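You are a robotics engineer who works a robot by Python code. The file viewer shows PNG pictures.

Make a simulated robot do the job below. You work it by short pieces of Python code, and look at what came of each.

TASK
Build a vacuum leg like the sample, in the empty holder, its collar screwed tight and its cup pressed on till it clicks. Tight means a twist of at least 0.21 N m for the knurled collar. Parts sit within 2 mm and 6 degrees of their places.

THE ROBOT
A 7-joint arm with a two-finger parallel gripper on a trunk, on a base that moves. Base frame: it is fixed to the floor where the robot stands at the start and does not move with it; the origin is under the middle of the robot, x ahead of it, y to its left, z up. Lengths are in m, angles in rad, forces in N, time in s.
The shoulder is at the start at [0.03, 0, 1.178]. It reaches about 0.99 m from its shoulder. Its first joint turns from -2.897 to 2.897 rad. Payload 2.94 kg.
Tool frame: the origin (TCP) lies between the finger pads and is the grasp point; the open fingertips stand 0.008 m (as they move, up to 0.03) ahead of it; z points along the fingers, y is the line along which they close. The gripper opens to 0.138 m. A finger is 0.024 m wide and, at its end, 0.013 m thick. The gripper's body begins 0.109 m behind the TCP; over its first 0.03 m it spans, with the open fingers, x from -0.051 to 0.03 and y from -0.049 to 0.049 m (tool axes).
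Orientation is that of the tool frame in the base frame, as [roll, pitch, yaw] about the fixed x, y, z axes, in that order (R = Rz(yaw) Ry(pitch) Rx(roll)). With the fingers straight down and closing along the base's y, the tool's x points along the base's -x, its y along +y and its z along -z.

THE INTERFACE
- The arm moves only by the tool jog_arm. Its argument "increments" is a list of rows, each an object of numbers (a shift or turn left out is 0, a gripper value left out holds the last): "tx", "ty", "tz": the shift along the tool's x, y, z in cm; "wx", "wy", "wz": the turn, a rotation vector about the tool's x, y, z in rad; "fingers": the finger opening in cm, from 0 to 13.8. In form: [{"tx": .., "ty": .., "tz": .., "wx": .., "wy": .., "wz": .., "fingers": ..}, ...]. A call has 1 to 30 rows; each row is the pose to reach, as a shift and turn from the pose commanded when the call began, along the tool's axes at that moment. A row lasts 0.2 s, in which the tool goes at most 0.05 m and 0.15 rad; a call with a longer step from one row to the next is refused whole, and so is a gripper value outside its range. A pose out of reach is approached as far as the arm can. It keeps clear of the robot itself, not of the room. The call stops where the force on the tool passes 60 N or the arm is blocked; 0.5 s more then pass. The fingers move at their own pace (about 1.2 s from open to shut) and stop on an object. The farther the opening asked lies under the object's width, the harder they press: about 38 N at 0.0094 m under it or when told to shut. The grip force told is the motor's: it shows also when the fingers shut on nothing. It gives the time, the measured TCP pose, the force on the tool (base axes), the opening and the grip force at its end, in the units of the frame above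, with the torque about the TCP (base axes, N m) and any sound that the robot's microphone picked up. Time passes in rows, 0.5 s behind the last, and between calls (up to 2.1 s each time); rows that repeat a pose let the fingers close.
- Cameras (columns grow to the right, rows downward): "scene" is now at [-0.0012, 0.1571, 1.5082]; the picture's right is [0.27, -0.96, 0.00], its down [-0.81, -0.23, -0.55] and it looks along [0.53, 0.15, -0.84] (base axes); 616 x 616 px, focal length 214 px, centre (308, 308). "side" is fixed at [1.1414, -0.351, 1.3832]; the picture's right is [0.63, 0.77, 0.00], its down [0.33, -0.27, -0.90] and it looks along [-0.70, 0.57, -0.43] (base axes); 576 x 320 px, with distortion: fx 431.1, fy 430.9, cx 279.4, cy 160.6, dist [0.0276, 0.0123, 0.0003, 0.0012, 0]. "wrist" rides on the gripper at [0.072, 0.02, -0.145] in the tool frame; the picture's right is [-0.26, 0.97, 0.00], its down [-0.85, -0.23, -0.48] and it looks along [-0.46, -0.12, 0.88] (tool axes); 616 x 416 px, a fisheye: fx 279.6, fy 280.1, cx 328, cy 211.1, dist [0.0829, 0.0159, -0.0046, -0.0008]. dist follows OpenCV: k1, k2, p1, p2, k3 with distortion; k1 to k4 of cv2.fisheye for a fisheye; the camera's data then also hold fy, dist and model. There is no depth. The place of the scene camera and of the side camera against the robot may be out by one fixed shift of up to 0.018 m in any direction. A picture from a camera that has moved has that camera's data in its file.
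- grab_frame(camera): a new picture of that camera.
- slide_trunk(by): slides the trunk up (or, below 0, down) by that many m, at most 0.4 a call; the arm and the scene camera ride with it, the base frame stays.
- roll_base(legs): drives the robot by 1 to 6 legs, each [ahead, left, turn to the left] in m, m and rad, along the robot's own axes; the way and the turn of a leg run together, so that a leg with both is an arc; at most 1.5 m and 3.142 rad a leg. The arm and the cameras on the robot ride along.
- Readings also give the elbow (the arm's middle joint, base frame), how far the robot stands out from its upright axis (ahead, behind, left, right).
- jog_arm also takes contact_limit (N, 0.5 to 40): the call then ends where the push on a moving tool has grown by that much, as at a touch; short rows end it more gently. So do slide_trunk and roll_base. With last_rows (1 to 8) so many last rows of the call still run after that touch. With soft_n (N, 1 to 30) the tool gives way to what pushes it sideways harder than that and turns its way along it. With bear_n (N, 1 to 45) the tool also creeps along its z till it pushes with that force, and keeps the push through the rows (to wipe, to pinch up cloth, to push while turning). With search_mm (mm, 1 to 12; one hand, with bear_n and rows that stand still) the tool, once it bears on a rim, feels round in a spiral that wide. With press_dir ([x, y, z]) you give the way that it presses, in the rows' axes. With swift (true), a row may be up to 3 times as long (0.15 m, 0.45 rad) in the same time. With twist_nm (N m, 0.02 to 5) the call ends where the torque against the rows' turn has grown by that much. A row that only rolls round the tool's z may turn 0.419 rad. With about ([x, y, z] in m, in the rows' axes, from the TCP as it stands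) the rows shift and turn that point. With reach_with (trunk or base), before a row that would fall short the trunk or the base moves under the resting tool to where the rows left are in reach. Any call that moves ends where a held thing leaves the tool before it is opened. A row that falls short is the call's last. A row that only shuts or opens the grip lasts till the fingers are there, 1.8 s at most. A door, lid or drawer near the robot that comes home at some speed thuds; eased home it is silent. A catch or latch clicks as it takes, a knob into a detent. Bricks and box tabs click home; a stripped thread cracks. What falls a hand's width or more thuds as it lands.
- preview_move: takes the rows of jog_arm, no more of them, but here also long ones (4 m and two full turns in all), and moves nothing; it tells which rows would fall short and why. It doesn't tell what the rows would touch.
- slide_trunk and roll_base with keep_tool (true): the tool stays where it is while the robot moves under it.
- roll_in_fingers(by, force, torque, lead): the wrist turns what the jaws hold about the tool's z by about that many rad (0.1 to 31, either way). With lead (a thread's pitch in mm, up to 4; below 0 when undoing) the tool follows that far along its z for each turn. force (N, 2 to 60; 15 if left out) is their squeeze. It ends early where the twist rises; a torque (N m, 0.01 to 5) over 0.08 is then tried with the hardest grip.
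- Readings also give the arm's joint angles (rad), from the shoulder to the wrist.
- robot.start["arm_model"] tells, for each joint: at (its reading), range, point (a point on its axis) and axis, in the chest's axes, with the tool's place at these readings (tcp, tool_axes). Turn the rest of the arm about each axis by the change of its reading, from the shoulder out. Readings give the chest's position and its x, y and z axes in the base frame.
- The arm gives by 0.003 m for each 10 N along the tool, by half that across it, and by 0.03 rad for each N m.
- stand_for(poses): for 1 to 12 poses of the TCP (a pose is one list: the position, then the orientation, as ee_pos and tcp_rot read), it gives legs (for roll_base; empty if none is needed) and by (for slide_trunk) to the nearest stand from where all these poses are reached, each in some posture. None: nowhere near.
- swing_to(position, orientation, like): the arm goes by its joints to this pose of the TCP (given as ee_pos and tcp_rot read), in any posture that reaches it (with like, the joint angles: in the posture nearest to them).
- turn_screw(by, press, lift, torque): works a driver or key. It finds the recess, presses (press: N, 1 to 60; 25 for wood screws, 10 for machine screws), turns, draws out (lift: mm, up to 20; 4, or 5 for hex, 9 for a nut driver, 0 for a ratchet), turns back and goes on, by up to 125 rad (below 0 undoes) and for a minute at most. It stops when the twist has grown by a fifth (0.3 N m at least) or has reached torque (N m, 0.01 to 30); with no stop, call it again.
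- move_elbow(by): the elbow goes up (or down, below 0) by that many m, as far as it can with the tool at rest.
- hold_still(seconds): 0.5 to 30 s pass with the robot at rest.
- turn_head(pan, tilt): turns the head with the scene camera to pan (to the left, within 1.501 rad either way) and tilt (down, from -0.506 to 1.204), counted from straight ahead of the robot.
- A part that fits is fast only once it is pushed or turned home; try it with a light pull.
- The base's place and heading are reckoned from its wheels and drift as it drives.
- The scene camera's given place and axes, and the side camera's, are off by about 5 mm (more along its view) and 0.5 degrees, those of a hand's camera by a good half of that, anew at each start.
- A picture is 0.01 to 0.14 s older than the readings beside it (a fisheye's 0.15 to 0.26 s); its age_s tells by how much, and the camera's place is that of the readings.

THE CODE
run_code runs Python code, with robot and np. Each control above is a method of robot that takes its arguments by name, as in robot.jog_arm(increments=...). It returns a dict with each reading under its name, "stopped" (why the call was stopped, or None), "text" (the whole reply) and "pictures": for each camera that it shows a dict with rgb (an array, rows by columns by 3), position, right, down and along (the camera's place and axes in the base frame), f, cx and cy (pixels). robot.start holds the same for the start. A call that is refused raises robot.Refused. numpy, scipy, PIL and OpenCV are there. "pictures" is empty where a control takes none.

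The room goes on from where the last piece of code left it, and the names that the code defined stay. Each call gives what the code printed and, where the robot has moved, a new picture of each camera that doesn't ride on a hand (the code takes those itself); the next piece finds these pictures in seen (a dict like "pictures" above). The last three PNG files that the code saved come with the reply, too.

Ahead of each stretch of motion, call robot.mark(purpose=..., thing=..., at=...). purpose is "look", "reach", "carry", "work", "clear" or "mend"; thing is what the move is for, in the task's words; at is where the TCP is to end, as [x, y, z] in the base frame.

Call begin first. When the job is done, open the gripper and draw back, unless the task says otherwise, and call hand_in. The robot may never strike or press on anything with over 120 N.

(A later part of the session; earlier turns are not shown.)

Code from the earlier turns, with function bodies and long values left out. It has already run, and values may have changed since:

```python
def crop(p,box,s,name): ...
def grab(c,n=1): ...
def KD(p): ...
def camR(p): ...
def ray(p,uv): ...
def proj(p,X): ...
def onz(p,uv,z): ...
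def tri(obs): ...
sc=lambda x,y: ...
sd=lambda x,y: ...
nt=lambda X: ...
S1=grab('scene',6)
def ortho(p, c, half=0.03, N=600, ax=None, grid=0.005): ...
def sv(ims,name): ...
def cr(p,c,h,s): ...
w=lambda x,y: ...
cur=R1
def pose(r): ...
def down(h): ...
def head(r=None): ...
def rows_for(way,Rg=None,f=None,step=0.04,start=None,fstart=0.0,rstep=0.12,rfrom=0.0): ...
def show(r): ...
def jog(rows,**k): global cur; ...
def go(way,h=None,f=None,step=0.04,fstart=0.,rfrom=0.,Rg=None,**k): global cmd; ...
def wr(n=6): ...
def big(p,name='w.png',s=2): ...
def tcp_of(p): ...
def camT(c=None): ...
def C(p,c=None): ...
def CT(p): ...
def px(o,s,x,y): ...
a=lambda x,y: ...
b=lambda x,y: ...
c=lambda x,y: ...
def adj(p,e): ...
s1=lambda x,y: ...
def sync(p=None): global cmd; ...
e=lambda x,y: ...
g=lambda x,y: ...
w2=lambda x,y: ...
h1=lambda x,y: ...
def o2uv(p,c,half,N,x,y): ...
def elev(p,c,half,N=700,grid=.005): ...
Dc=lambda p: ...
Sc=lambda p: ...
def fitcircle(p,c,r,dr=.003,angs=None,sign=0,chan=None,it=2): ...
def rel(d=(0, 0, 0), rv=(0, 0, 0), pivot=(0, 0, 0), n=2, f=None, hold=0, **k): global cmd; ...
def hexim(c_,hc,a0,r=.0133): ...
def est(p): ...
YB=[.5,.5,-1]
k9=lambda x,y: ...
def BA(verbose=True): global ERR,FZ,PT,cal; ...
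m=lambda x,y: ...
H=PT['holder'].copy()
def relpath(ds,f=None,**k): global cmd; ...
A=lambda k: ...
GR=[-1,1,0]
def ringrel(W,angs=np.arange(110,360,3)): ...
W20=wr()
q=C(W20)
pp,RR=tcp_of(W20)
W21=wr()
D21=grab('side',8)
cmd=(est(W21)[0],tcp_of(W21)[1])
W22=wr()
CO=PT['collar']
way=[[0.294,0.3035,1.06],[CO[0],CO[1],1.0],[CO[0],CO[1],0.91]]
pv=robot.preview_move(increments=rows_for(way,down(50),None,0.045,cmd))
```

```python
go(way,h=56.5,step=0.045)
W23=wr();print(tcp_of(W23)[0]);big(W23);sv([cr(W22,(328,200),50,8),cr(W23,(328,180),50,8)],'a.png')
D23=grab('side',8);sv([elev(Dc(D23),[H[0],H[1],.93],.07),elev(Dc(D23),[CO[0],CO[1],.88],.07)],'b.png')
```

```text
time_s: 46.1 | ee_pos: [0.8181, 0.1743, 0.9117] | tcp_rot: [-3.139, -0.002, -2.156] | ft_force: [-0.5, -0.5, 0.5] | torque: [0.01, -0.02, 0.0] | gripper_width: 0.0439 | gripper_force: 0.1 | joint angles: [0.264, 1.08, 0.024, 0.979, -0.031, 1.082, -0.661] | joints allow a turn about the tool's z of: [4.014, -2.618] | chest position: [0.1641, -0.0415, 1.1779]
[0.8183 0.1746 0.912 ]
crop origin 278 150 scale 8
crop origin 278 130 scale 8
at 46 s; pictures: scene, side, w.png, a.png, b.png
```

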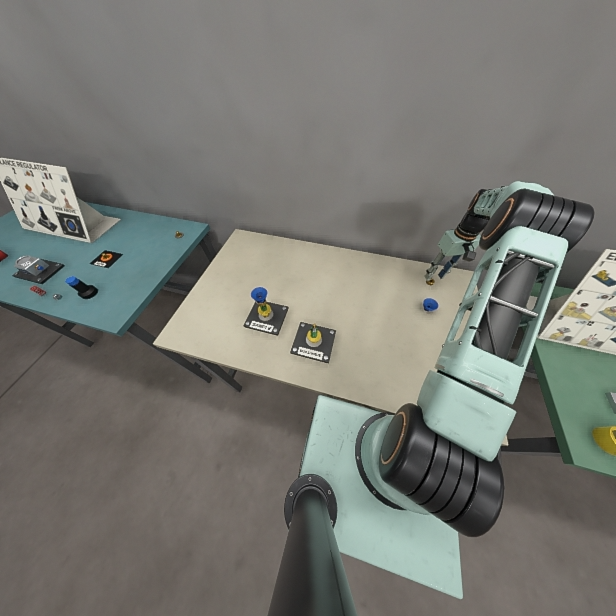

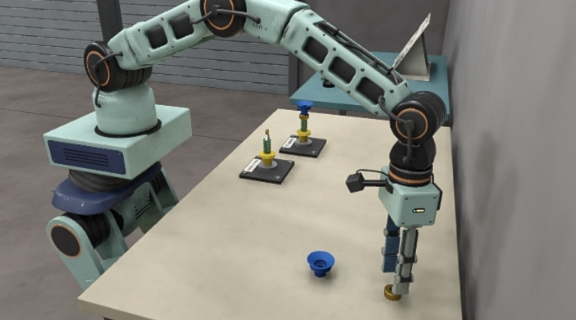

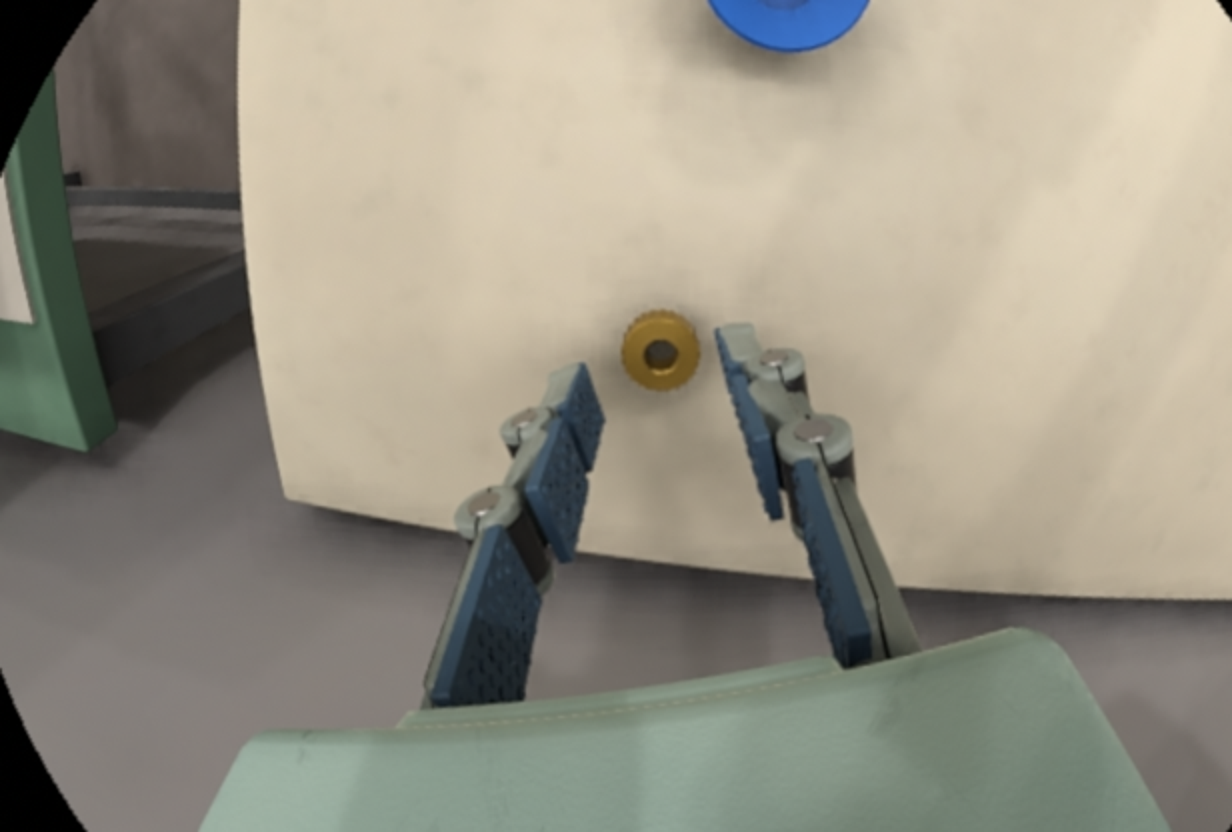

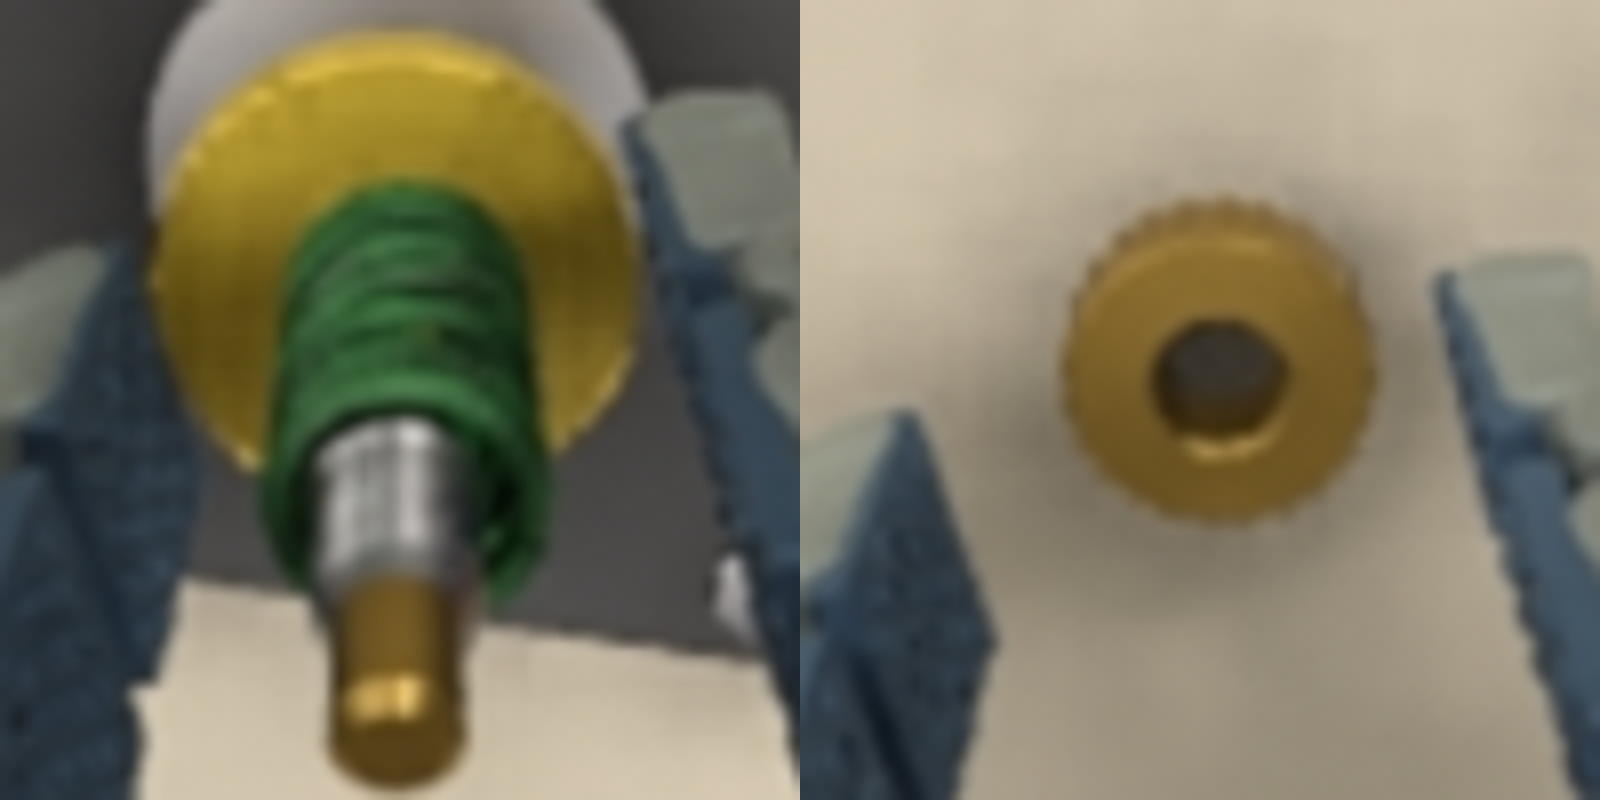

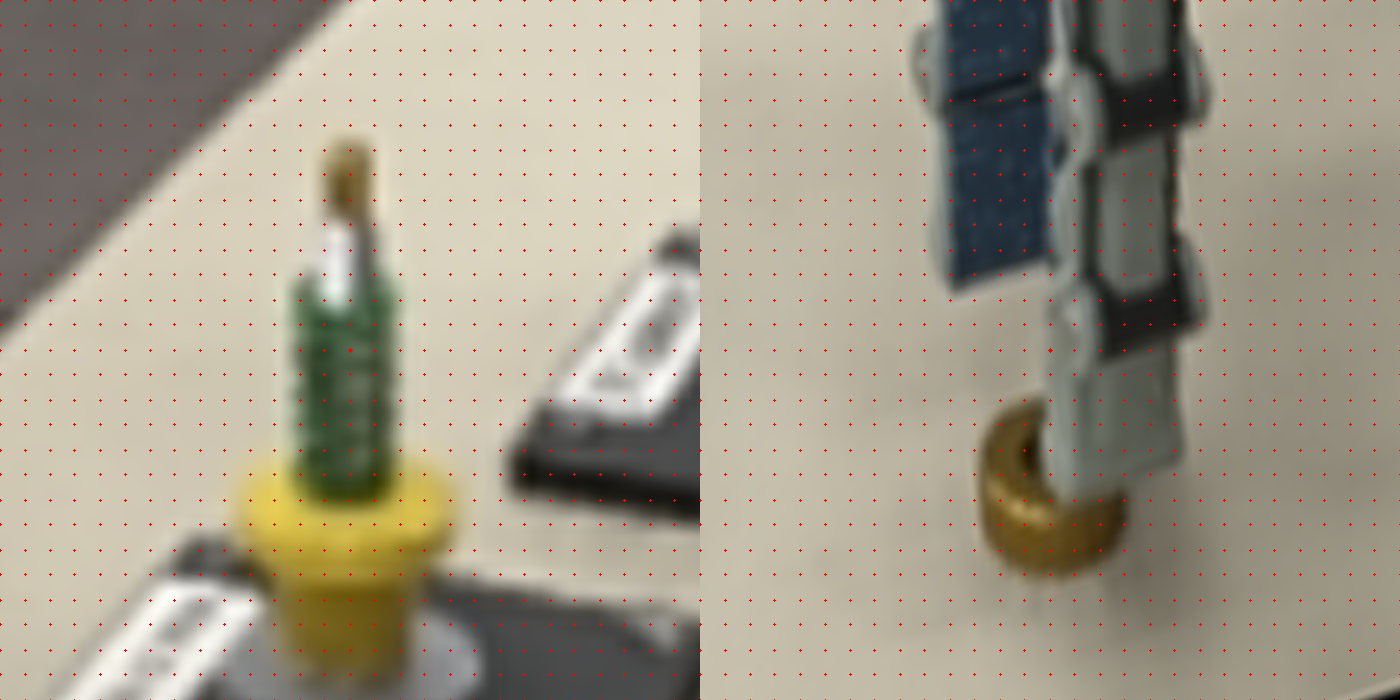

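```python
q=C(W23);BR=[1,0,-1]
X=onz(q,px((278,130),8,1220-800,385),.8596)
t_=fitcircle(q,X-[0,0,.001],.0148,dr=.002,sign=-1,chan=BR,angs=np.arange(-40,125,2));h_=fitcircle(q,X,.0065,dr=.002,sign=1,chan=[1,0,0]);b_=fitcircle(q,[X[0],X[1],.8465],.0148,dr=.002,sign=-1,chan=BR,angs=np.arange(140,305,2));print(t_,h_,b_)
X=(t_[0]+b_[0])/2
sync(W23);d=X-cmd[0]
relpath([[d[0],d[1],-.014],[d[0],d[1],-.028],[d[0],d[1],-.0335]],f=4.0,contact_limit=5)
W24=wr();q=C(W24);pp,RR=tcp_of(W24)
t_=fitcircle(q,[pp[0],pp[1],.8586],.0148,dr=.003,sign=-1,chan=BR,angs=np.arange(-30,120,2));off=RR.inv().apply(t_[0]-pp);print(t_,pp,off)
sv([cr(W24,(328,195),50,7)],'a.png')
if np.abs(off[:2]).max()<.0015 and not cur['stopped']:
    jog([{'fingers':2.2}])
    W25=wr();sv([cr(W24,(328,195),50,7),cr(W25,(328,195),50,7)],'a.png')
```

```text
(array([0.819 , 0.1764, 0.8586]), np.float64(0.01449), np.float64(0.131)) (array([0.8185, 0.1759, 0.8596]), np.float64(0.00629), np.float64(0.096)) (array([0.8187, 0.1764, 0.8465]), np.float64(0.01401), np.float64(0.16))
time_s: 47.7 | ee_pos: [0.818, 0.1753, 0.8787] | tcp_rot: [-3.139, -0.002, -2.156] | ft_force: [-0.3, -1.8, 3.7] | torque: [0.0, 0.1, 0.04] | gripper_width: 0.04 | gripper_force: 0.0 | joint angles: [0.262, 1.131, 0.024, 0.974, -0.031, 1.037, -0.658] | joints allow a turn about the tool's z of: [4.014, -2.618] | chest position: [0.1638, -0.0417, 1.178]
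(array([0.8185, 0.1746, 0.8586]), np.float64(0.01462), np.float64(0.136)) [0.8185 0.1735 0.8798] [-0.0009  0.0007  0.0212]
crop origin 278 145 scale 7
time_s: 48.9 | ee_pos: [0.8174, 0.1763, 0.8805] | tcp_rot: [3.14, -0.001, -2.153] | ft_force: [-1.3, 1.0, 2.6] | mean force: [-1.46, 0.53, 3.03] | torque: [0.03, 0.0, -0.03] | gripper_width: 0.029 | gripper_force: 22.7 | joint angles: [0.264, 1.133, 0.028, 0.972, -0.03, 1.038, -0.661] | joints allow a turn about the tool's z of: [4.014, -2.618] | chest position: [0.1638, -0.0415, 1.1779]
crop origin 278 145 scale 7
crop origin 278 145 scale 7
at 49 s; pictures: scene, side, a.png
```

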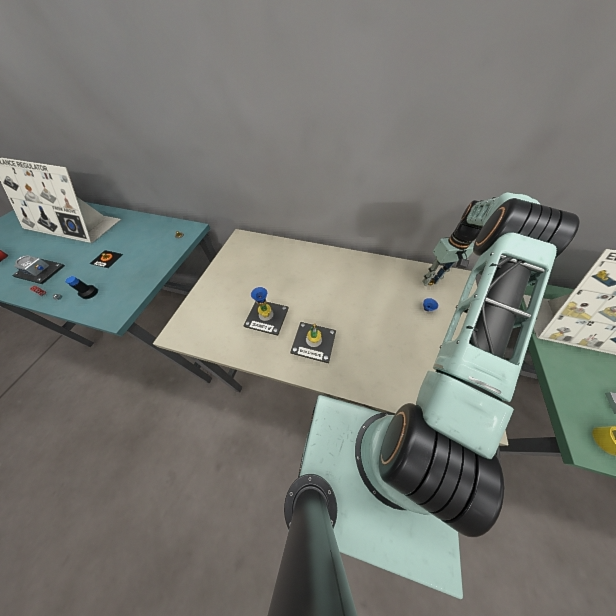

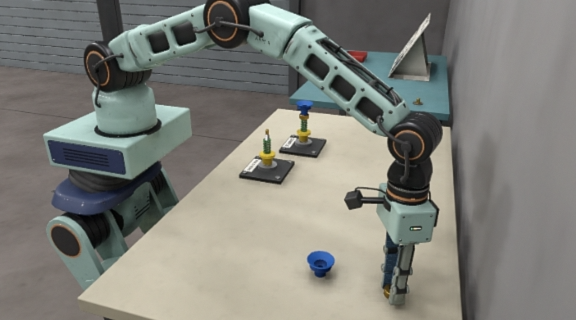

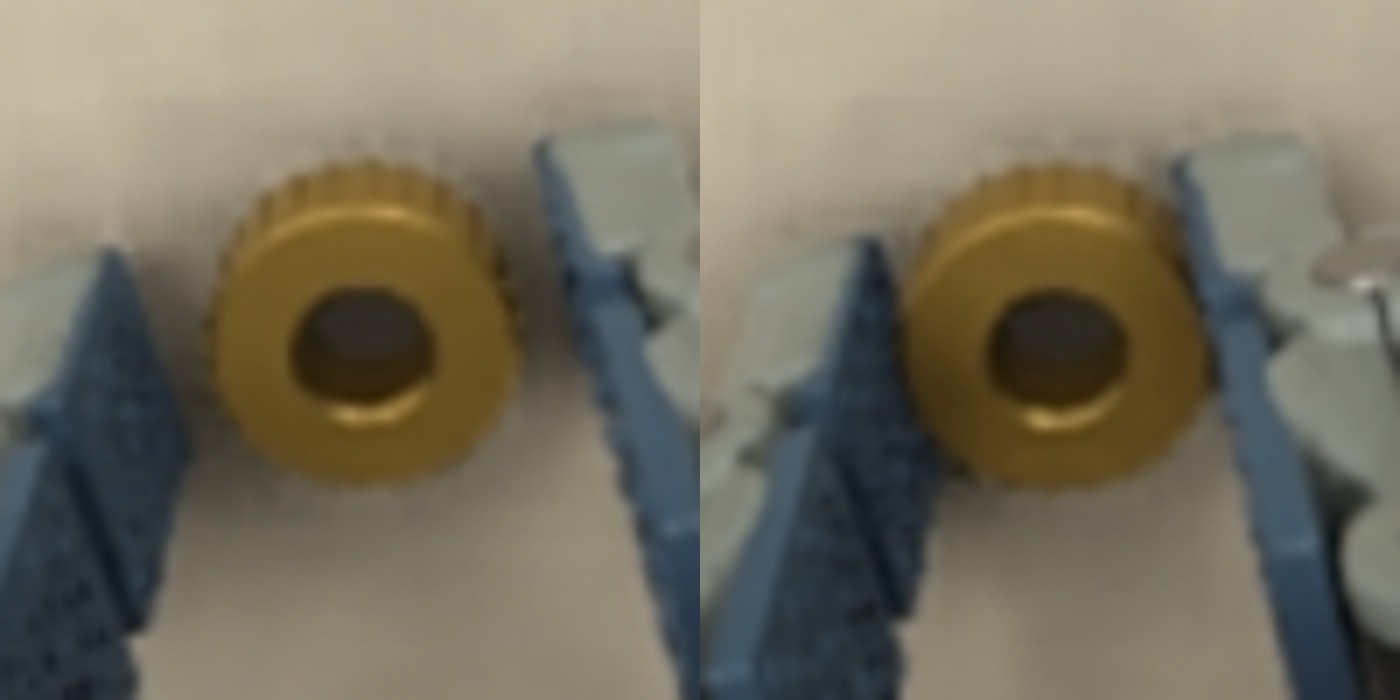

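```python
print(tcp_of(W25)[0],cmd[0])
robot.mark(purpose='carry',thing='knurled collar onto the stem',at=[0.295,0.304,0.99])
go([[cmd[0][0],cmd[0][1],0.99],[0.2945,0.304,1.07],[0.2945,0.304,1.018]],h=56.5,step=0.045)
W26=wr();D26=grab('side',8)
q=C(W26);pp,RR=tcp_of(W26);print(pp,RR.apply([0,0,1]))
print('ring',ringrel(W26,np.arange(150,300,3)))
print('bush',fitcircle(q,[H[0],H[1],.894],.022,dr=.004,angs=np.arange(130,320,3),sign=-1,chan=YB,it=3))
for W in(W25,W26): print('collar in hand',fitcircle(CT(W),[0,0,.0205],.0147,dr=.002,sign=-1,chan=BR,angs=np.arange(120,265,2)),fitcircle(CT(W),[0,0,.0195],.0064,dr=.002,sign=1,chan=[1,0,0]))
sv([cr(W26,(328,170),60,7),elev(Dc(D26),[H[0],H[1],.95],.084,840)],'a.png')
```

```text
[0.8174 0.1756 0.88  ] [0.8189 0.1764 0.8785]
time_s: 53.3 | ee_pos: [0.2936, 0.3027, 1.0165] | tcp_rot: [-3.14, -0.002, -2.156] | ft_force: [0.3, -0.3, -1.0] | torque: [-0.02, 0.03, 0.0] | gripper_width: 0.029 | gripper_force: 22.3 | joint angles: [-0.419, 0.161, 0.304, 2.265, -0.072, 0.728, 0.347] | joints allow a turn about the tool's z of: [2.618, -4.363] | chest position: [0.1642, -0.0414, 1.1779]
[0.2938 0.3032 1.017 ] [-0.0025 -0.0048 -1.    ]
ring (array([0.2955, 0.304 , 0.8673]), np.float64(0.02641), np.float64(0.096))
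bush (array([0.2961, 0.304 , 0.894 ]), np.float64(0.02234), np.float64(0.094))
collar in hand (array([-0.0004,  0.0003,  0.0205]), np.float64(0.01507), np.float64(0.101)) (array([-0.0002,  0.0001,  0.0195]), np.float64(0.00635), np.float64(0.071))
collar in hand (array([0.0001, 0.0003, 0.0205]), np.float64(0.015), np.float64(0.25)) (array([0.0002, 0.0003, 0.0195]), np.float64(0.00666), np.float64(0.234))
crop origin 268 110 scale 7
at 53 s; pictures: scene, side, a.png
```

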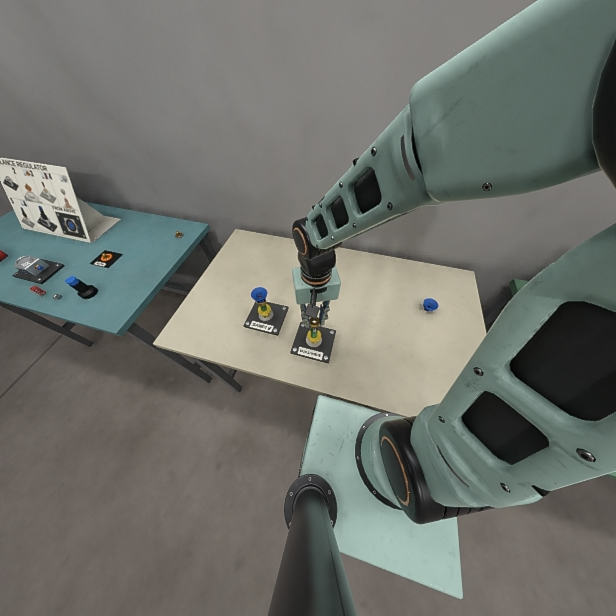

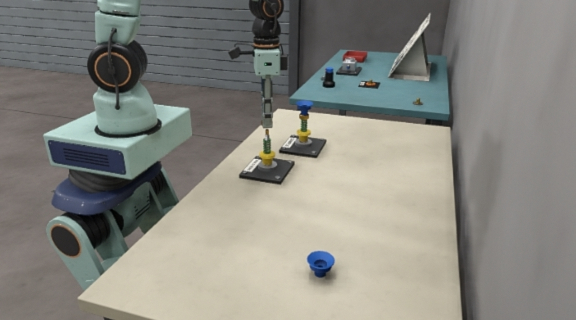

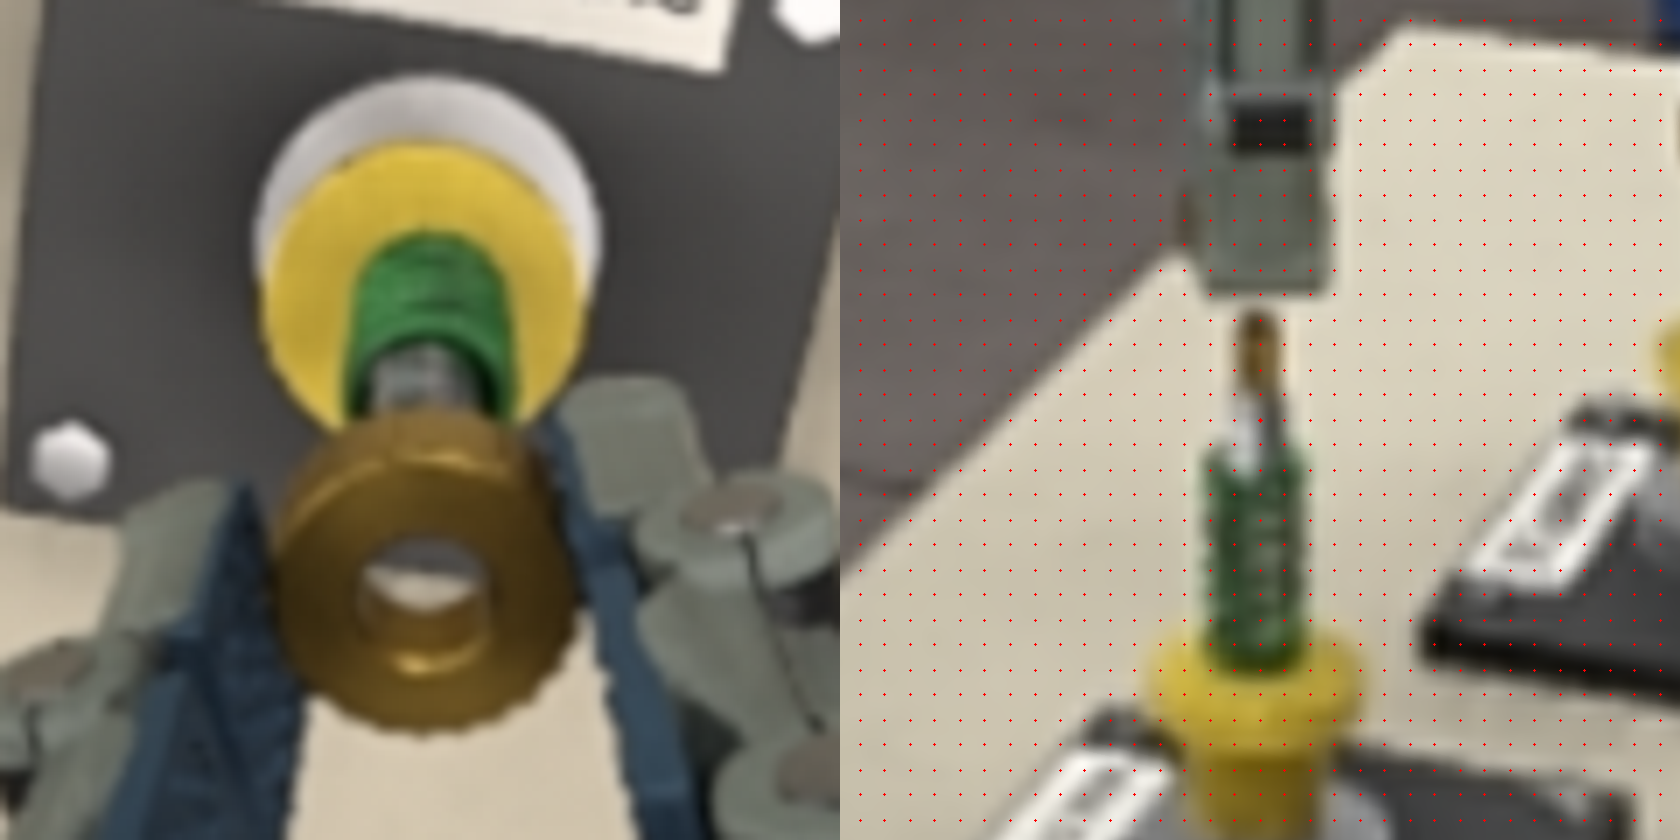

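```python
cmd=(np.array([.2937,.3035,1.0168]),cmd[1])
relpath([[.0015,.0002,-.005],[.0017,.0002,-.012],[.0018,.0001,-.023]],contact_limit=3)
W27=wr();D27=grab('side',8)
q=C(W27);pp,RR=tcp_of(W27);print(pp,RR.apply([0,0,1]))
print('ring',ringrel(W27,np.arange(150,300,3)))
print('bush',fitcircle(q,[H[0],H[1],.894],.022,dr=.004,angs=np.arange(130,320,3),sign=-1,chan=YB,it=3))
def gam(im,g=.6): return (255*(im/255.)**g).astype(np.uint8)
sv([gam(cr(W27,(328,185),42,10)),elev(Dc(D27),[H[0],H[1],.95],.084,840)],'a.png')
q=C(W22);print('W22 ring',ringrel(W22,np.arange(150,300,3)),'tip',onz(q,px((278,150),8,397,738),.9712))
```

```text
time_s: 54.7 | ee_pos: [0.2955, 0.3042, 0.9949] | tcp_rot: [-3.14, 0.0, -2.156] | ft_force: [0.2, 0.2, -0.9] | torque: [0.02, 0.02, -0.02] | gripper_width: 0.029 | gripper_force: 22.5 | joint angles: [-0.428, 0.211, 0.295, 2.283, -0.099, 0.661, 0.372] | joints allow a turn about the tool's z of: [2.793, -4.363] | chest position: [0.1641, -0.0414, 1.1779]
[0.2946 0.3039 0.9953] [-0.0018 -0.0038 -1.    ]
ring (array([0.2948, 0.3046, 0.8673]), np.float64(0.0265), np.float64(0.097))
bush (array([0.2954, 0.3046, 0.894 ]), np.float64(0.0224), np.float64(0.117))
crop origin 286 143 scale 10
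W22 ring (array([0.297 , 0.3058, 0.8673]), np.float64(0.02661), np.float64(0.096)) tip [0.2961 0.3052 0.9712]
at 55 s; pictures: scene, side, a.png
```

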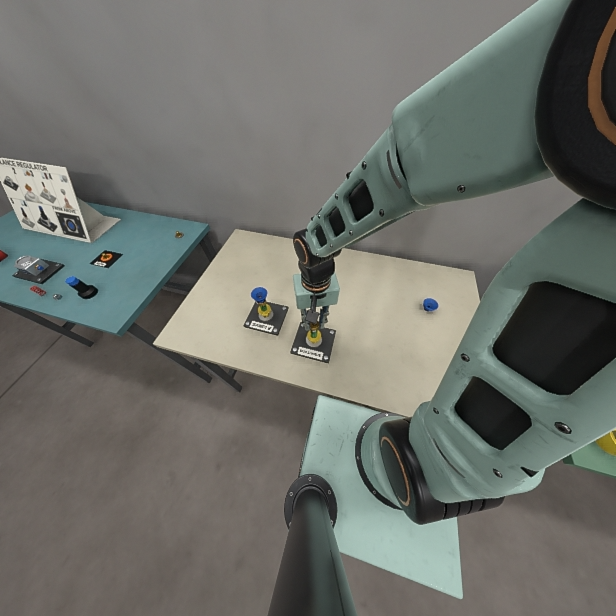

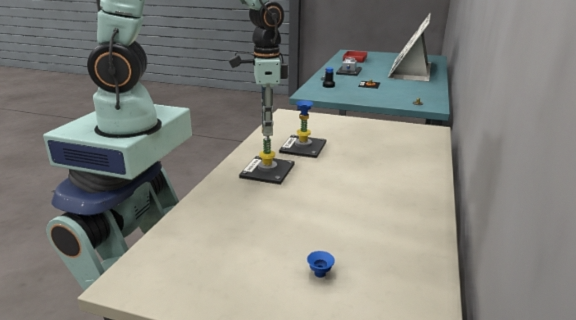

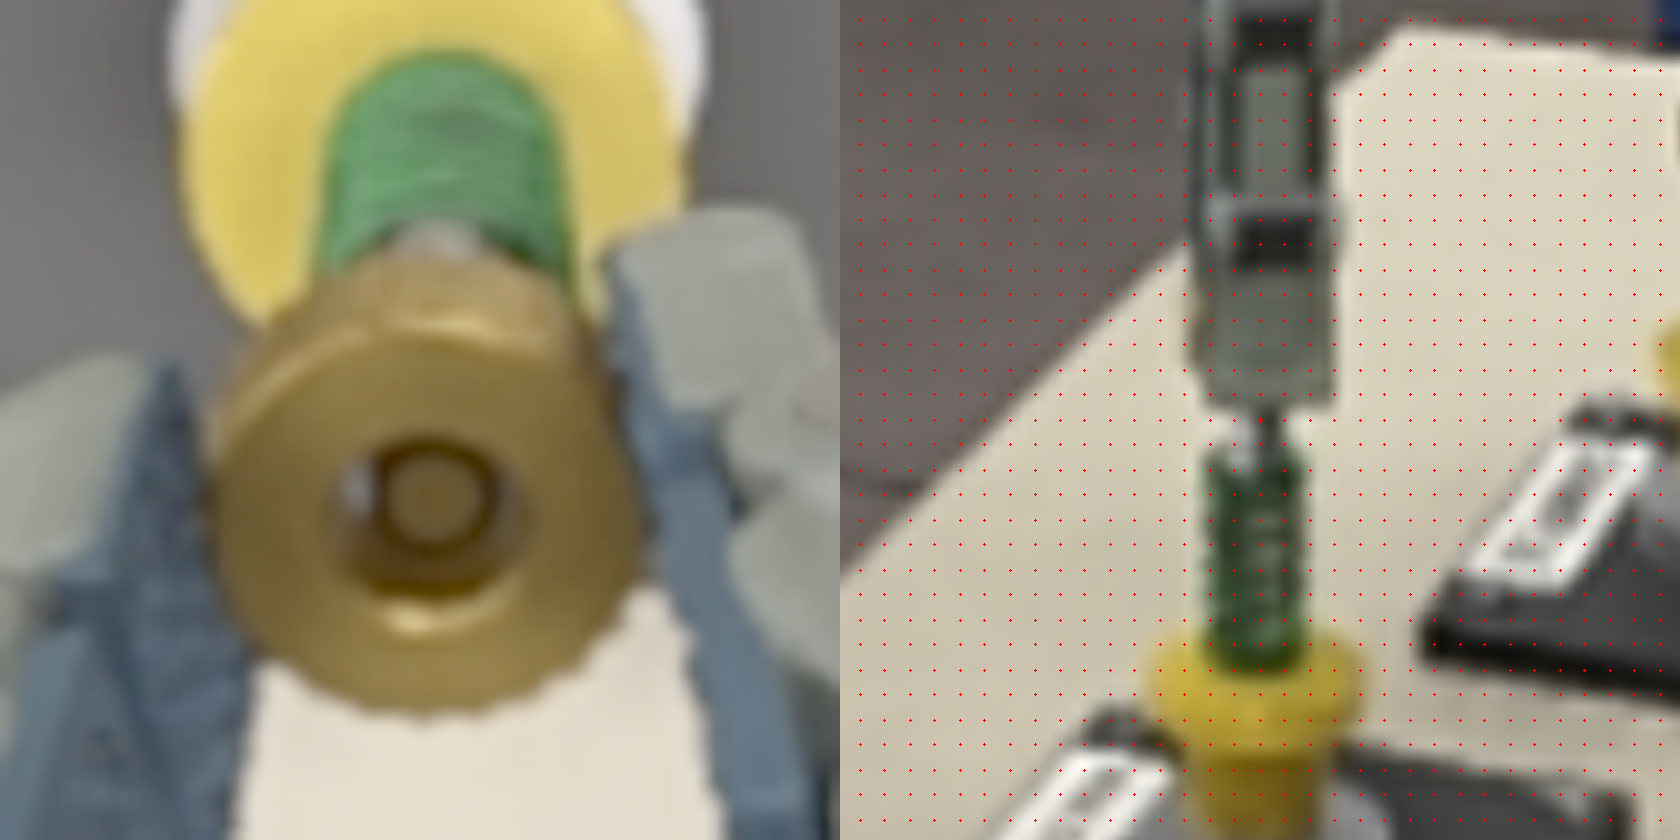

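```python
relpath([[-.0003,0,-z] for z in np.arange(.002,.0221,.002)],contact_limit=3)
W28=wr();D28=grab('side',8)
q=C(W28);pp,RR=tcp_of(W28);print(pp,RR.apply([0,0,1]))
print('ring',ringrel(W28,np.arange(150,300,3)))
sv([gam(cr(W28,(328,185),42,10)),elev(Dc(D28),[H[0],H[1],.95],.084,840)],'a.png')
```

```text
time_s: 56.9 | ee_pos: [0.2949, 0.3031, 0.9833] | tcp_rot: [3.142, 0.0, -2.156] | ft_force: [-0.6, -0.1, 0.2] | torque: [0.03, 0.03, -0.01] | gripper_width: 0.029 | gripper_force: 22.6 | joint angles: [-0.431, 0.239, 0.288, 2.295, -0.115, 0.621, 0.382] | joints allow a turn about the tool's z of: [3.84, -4.363] | chest position: [0.1641, -0.0415, 1.1779] | stopped in row 8: the force on the tool changed by as much as was asked; the commanded pose now lies on the row's line, as far along as the tool got
[0.2959 0.3019 0.9818] [-0.0019 -0.0018 -1.    ]
ring (array([0.2958, 0.3033, 0.8673]), np.float64(0.02648), np.float64(0.093))
crop origin 286 143 scale 10
at 57 s; pictures: scene, side, a.png
```

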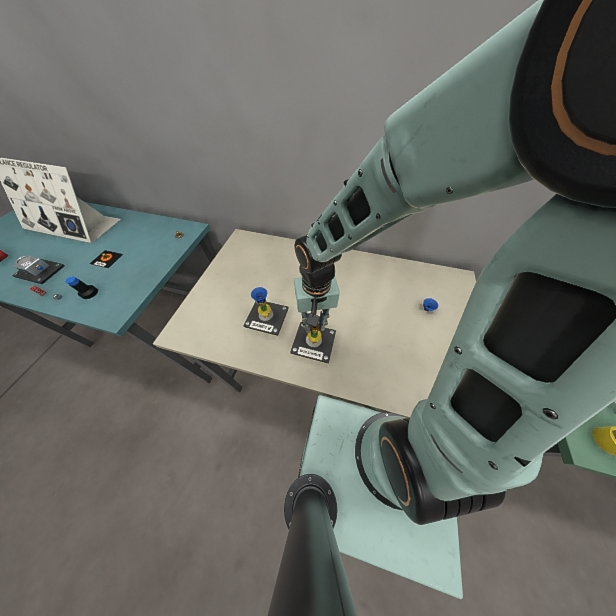

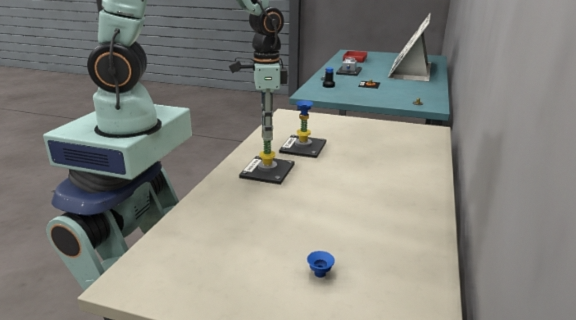

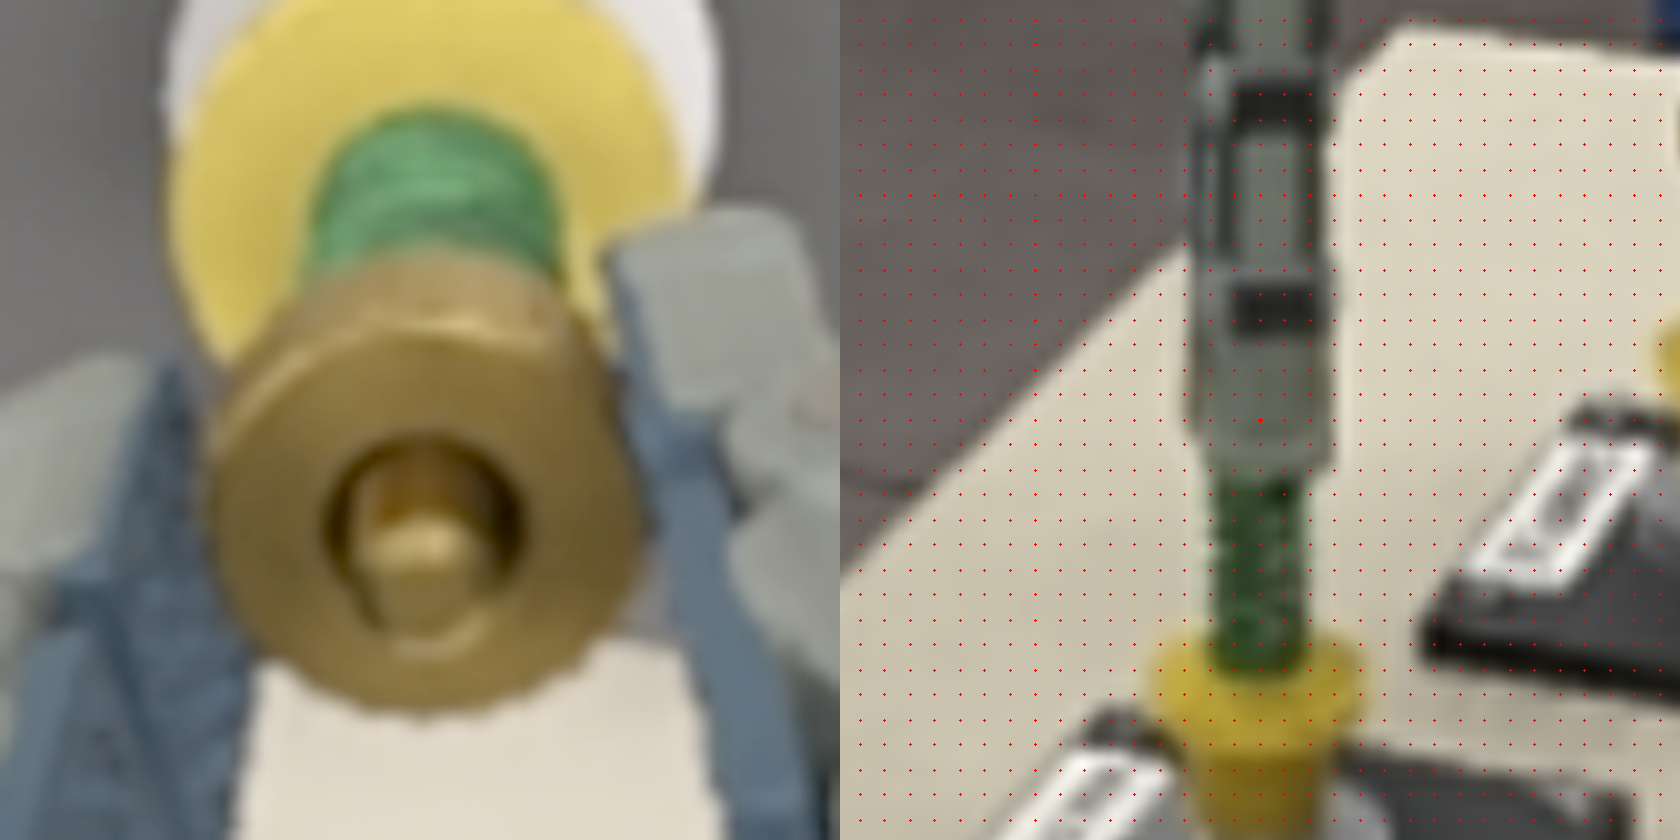

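```python
robot.mark(purpose='work',thing='knurled collar',at=[0.295,0.303,0.975])
cur=robot.roll_in_fingers(by=6.28,force=15,lead=1.75);show(cur)
W29=wr();D29=grab('side',8)
q=C(W29);pp,RR=tcp_of(W29);print(pp,RR.apply([0,0,1]),head())
sv([gam(cr(W29,(328,185),42,10)),elev(Dc(D29),[H[0],H[1],.95],.084,840)],'a.png')
```

```text
time_s: 69.8 | ee_pos: [0.2952, 0.3032, 0.9818] | tcp_rot: [-3.14, -0.001, 0.994] | ft_force: [0.0, -0.2, -0.7] | mean force: [-0.25, -0.11, -0.09] | torque: [-0.04, -0.02, -0.03] | gripper_width: 0.0439 | gripper_force: 0.1 | joint angles: [-1.539, 0.368, -0.942, 2.297, 0.487, 0.681, 2.948] | chest position: [0.1638, -0.0414, 1.1778] | fingers rolled: 6.283 | strokes: 3
[0.294  0.3033 0.9816] [-0.0016 -0.0005 -1.    ] -123.04799516399618
crop origin 286 143 scale 10
at 70 s; pictures: scene, side, a.png
```

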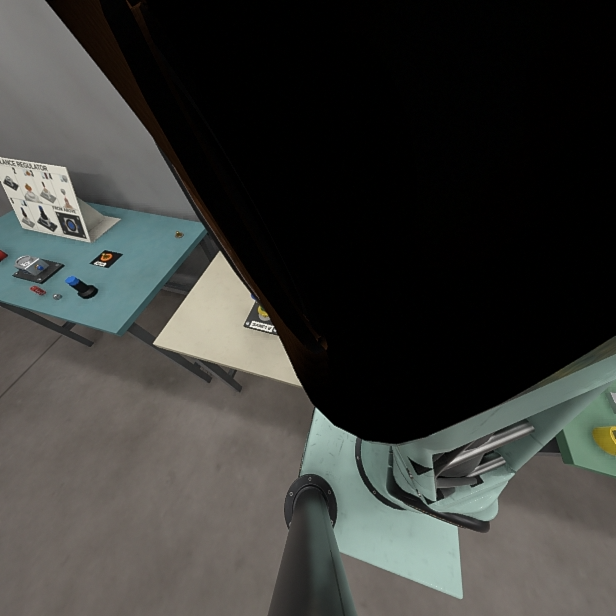

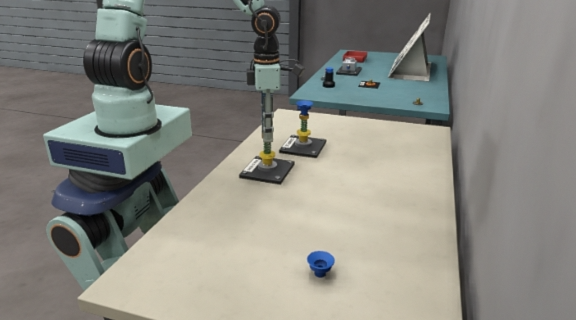

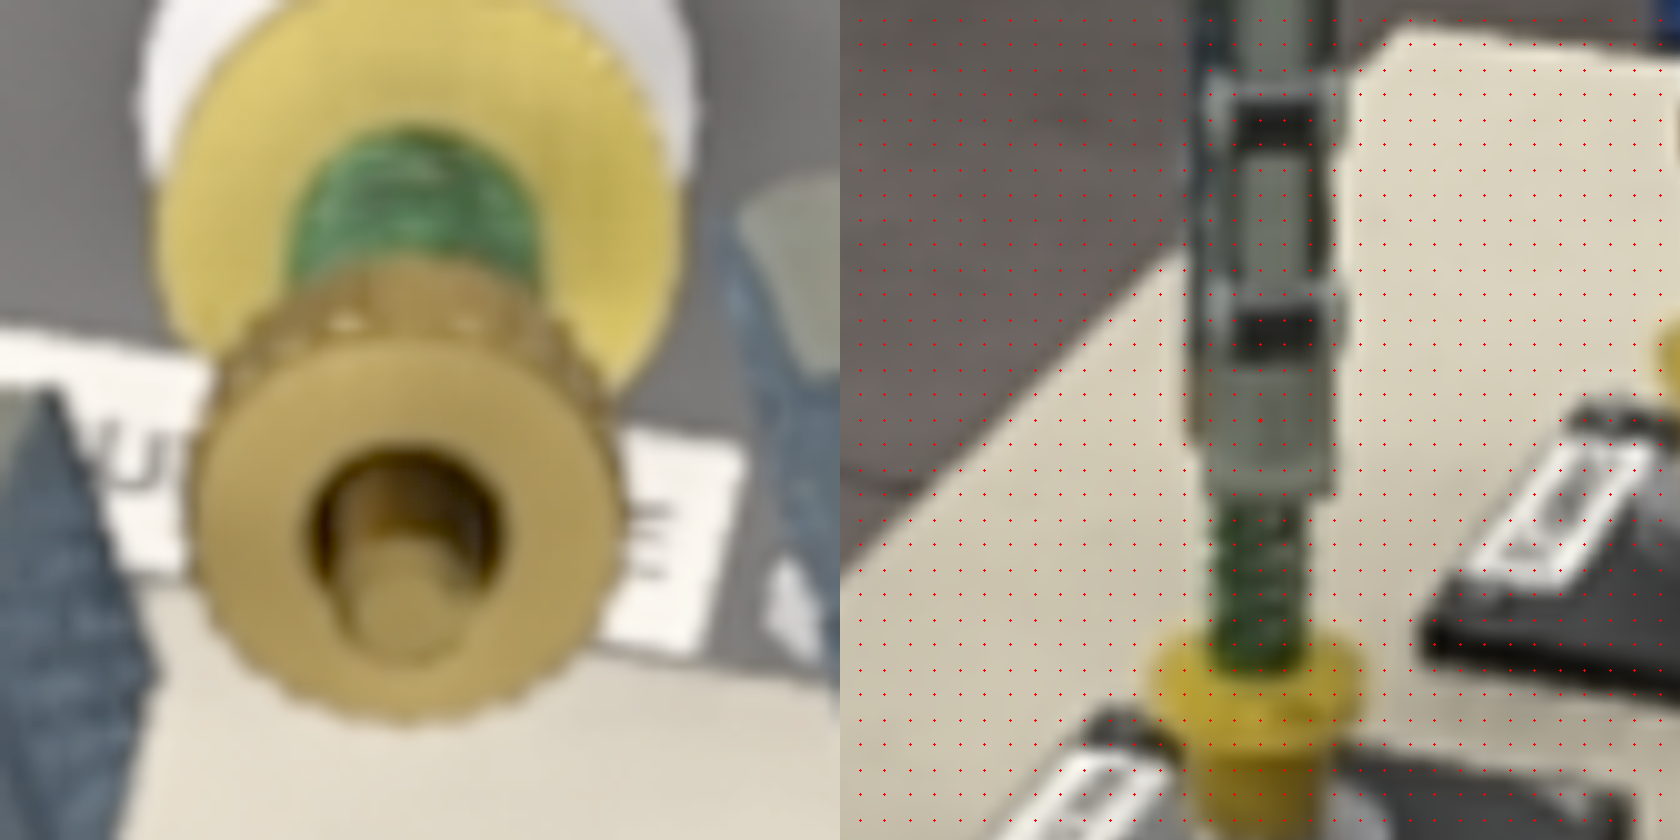

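```python
print(cur['text'])
print(S1['position'],np.array(cur['elbow'])-S1['position'])
def elevT(W,c,half=.03,N=750):
    q=CT(W); d=np.array(c)-q['position'];a=np.cross(d,[0,0,-1.]);a/=np.linalg.norm(a)
    return gam(ortho(q,c,half,N,(a,np.array([0,0,-1.])),.005),.7)
def collar_meas(W):
    q=CT(W)
    t_=fitcircle(q,[0,0,.0205],.015,dr=.002,sign=1,chan=[0,0,1],angs=np.arange(135,255,2),it=3)
    h_=fitcircle(q,[0,0,.0195],.0068,dr=.002,sign=1,chan=[1,1,0],angs=np.arange(-85,115,3),it=3)
    return t_,h_
ims=[]
for W in(W28,W29):
    t_,h_=collar_meas(W);print(t_,h_);ims.append(elevT(W,h_[0],.025))
sv(ims,'a.png');big(W29)
```

```text
time_s: 69.8
ee_pos: [0.2952, 0.3032, 0.9818]
tcp_rot: [-3.14, -0.001, 0.994]
ft_force: [0.0, -0.2, -0.7]
mean force: [-0.25, -0.11, -0.09]
torque: [-0.04, -0.02, -0.03]
gripper_width: 0.0439
gripper_force: 0.1
joint angles: [-1.539, 0.368, -0.942, 2.297, 0.487, 0.681, 2.948]
elbow: [0.1397, 0.1147, 1.5049]
trunk travel left (down, up): [-0.398, 0.055]
robot x, y, heading: [0.1647, -0.0434, 0.563]
stands out: [0.39, 0.283, 0.283, 0.283]
chest position: [0.1638, -0.0414, 1.1778]
chest axes: [[0.8456, 0.5338, 0.0002], [-0.5338, 0.8456, -0.0003], [-0.0004, 0.0002, 1.0]]
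head pan, tilt: [0.272, 0.993]
fingers rolled: 6.283
strokes: 3
[0.0797 0.0906 1.5082] [ 0.06    0.0241 -0.0033]
(array([-0.0006, -0.0002,  0.0205]), np.float64(0.01472), np.float64(0.145)) (array([-0.0005, -0.0002,  0.0195]), np.float64(0.00663), np.float64(0.056))
(array([-0.0009, -0.0015,  0.0205]), np.float64(0.0147), np.float64(0.098)) (array([-0.0007, -0.0015,  0.0195]), np.float64(0.00652), np.float64(0.052))
at 70 s; pictures: a.png, w.png
```

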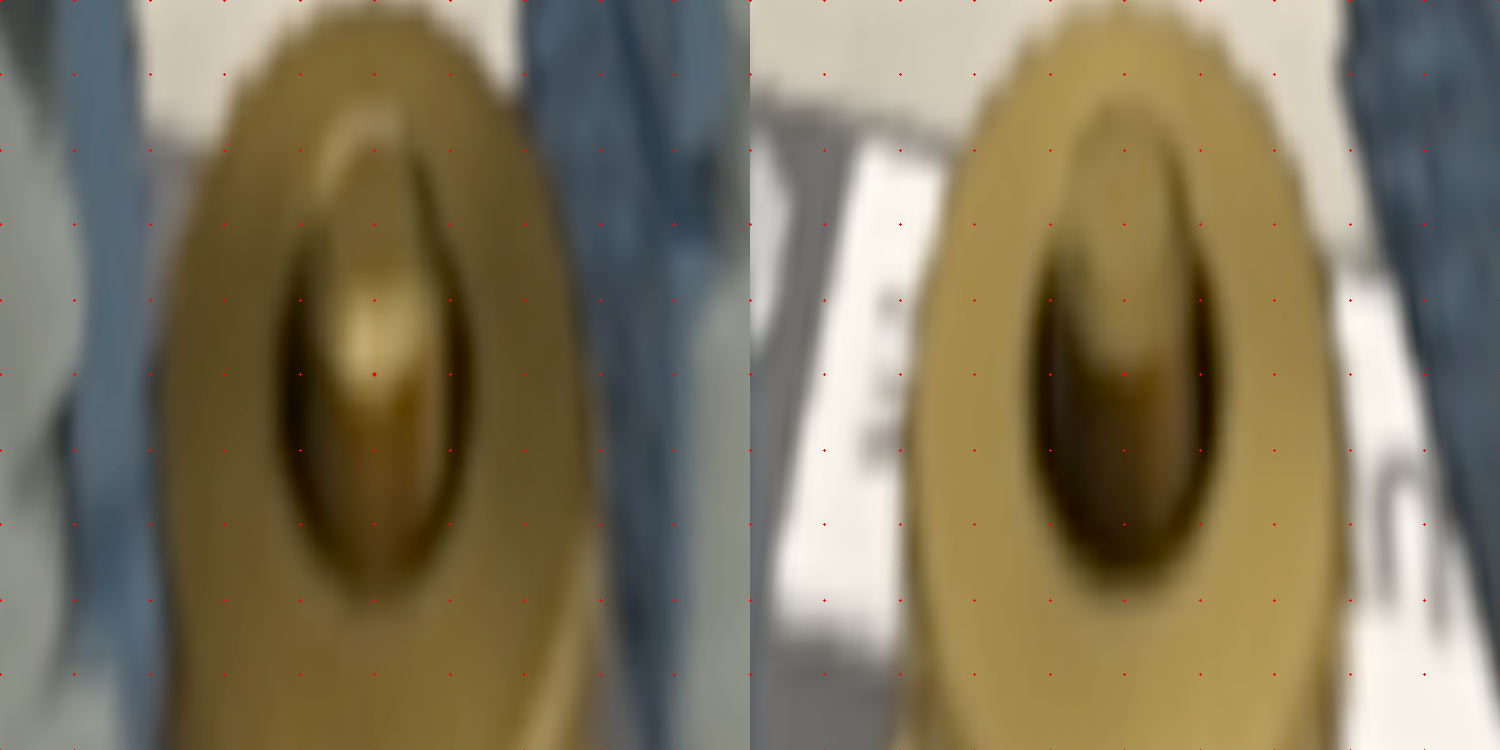

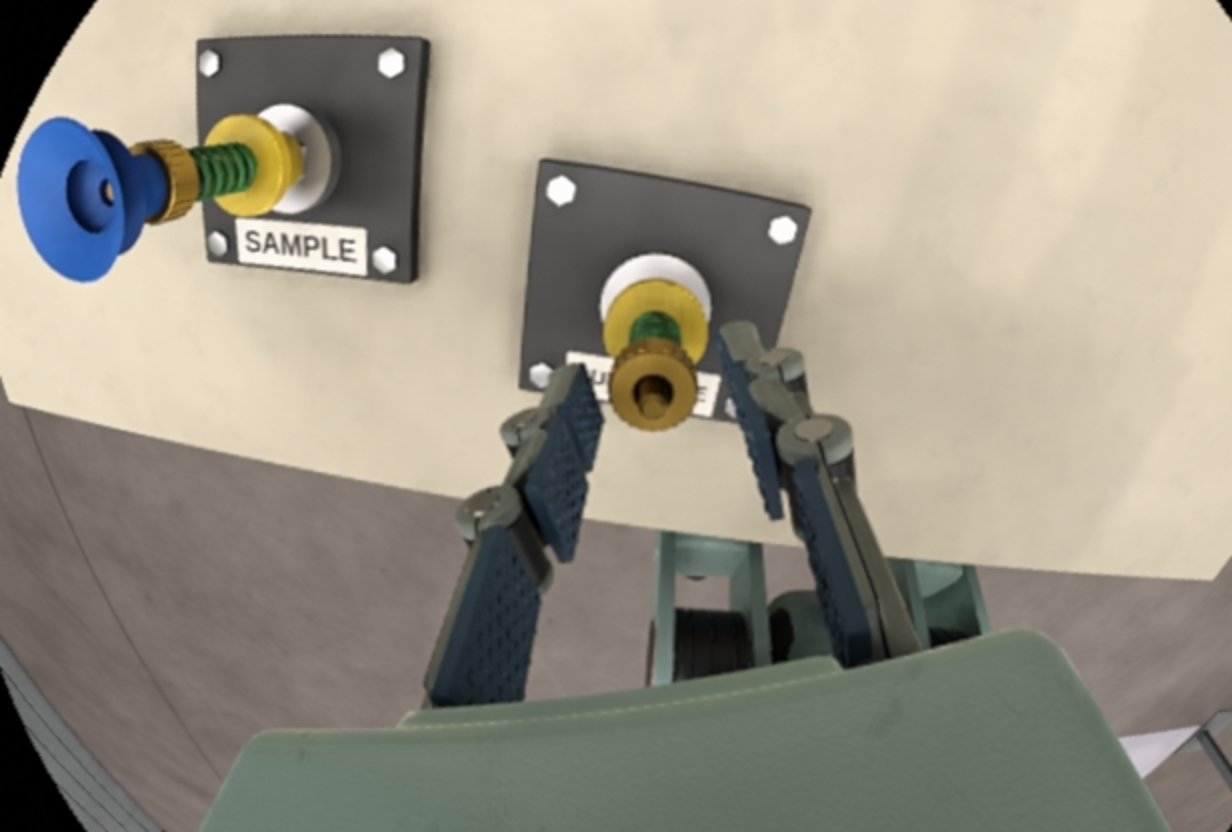

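```python
def ringh(W):
    h=head(W['r']); rg=ringrel(W,np.arange(95,245,3)+h); pp,RR=tcp_of(W); return rg[0]-(pp+RR.apply([0,0,.025])),rg[1:]
print(ringh(W27),ringh(W28),ringh(W29))
pp,RR=tcp_of(W29);print('collar',RR.apply([-.0004,-.0015,0]))
def roll(a,dz=0,d=(0,0,0),f=None,rate=.41,**k):
    n=int(np.ceil(abs(a)/rate)); R0=pose(cur)[1]; dd=R0.inv().apply(d)*100; rows=[]
    for i in range(1,n+1):
        u=i/n; row={'wz':a*u,'tx':float(dd[0]*u),'ty':float(dd[1]*u),'tz':float(dz*100*u)}
        if f is not None: row['fingers']=f
        rows.append(row)
    r=jog(rows,**k); print('elbow',r['elbow'],np.linalg.norm((r['elbow']-S1['position'])[:2]),'heading',head()); return r
roll(-5.7,d=RR.apply([0,-.0011,0]),f=3.9)
W30=wr();print(ringh(W30),collar_meas(W30))
sv([gam(cr(W30,(328,185),42,10))],'a.png')
```

```text
(array([ 0.0003,  0.0007, -0.103 ]), (np.float64(0.0265), np.float64(0.098))) (array([ 0.    ,  0.0015, -0.0895]), (np.float64(0.02651), np.float64(0.091))) (array([-0.0025, -0.0004, -0.0893]), (np.float64(0.02655), np.float64(0.094)))
collar [-0.0015  0.0005  0.    ]
time_s: 73.0 | ee_pos: [0.2945, 0.3025, 0.9813] | tcp_rot: [-3.14, -0.003, 0.418] | ft_force: [0.9, -0.1, 0.9] | torque: [-0.06, 0.03, 0.01] | gripper_width: 0.0391 | gripper_force: 0.1 | joint angles: [-0.515, 0.234, 0.201, 2.302, -0.079, 0.607, -2.224] | joints allow a turn about the tool's z of: [6.283, -1.745] | chest position: [0.1641, -0.0416, 1.1778]
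elbow [0.2383, 0.0746, 1.5209] 0.15940501874156912 heading -156.05036416353158
(array([-0.0019, -0.0005, -0.0888]), (np.float64(0.02665), np.float64(0.098))) ((array([ 0.0008, -0.0005,  0.0205]), np.float64(0.01645), np.float64(0.245)), (array([-0.0007, -0.0001,  0.0195]), np.float64(0.00653), np.float64(0.055)))
crop origin 286 143 scale 10
at 73 s; pictures: scene, side, a.png
```

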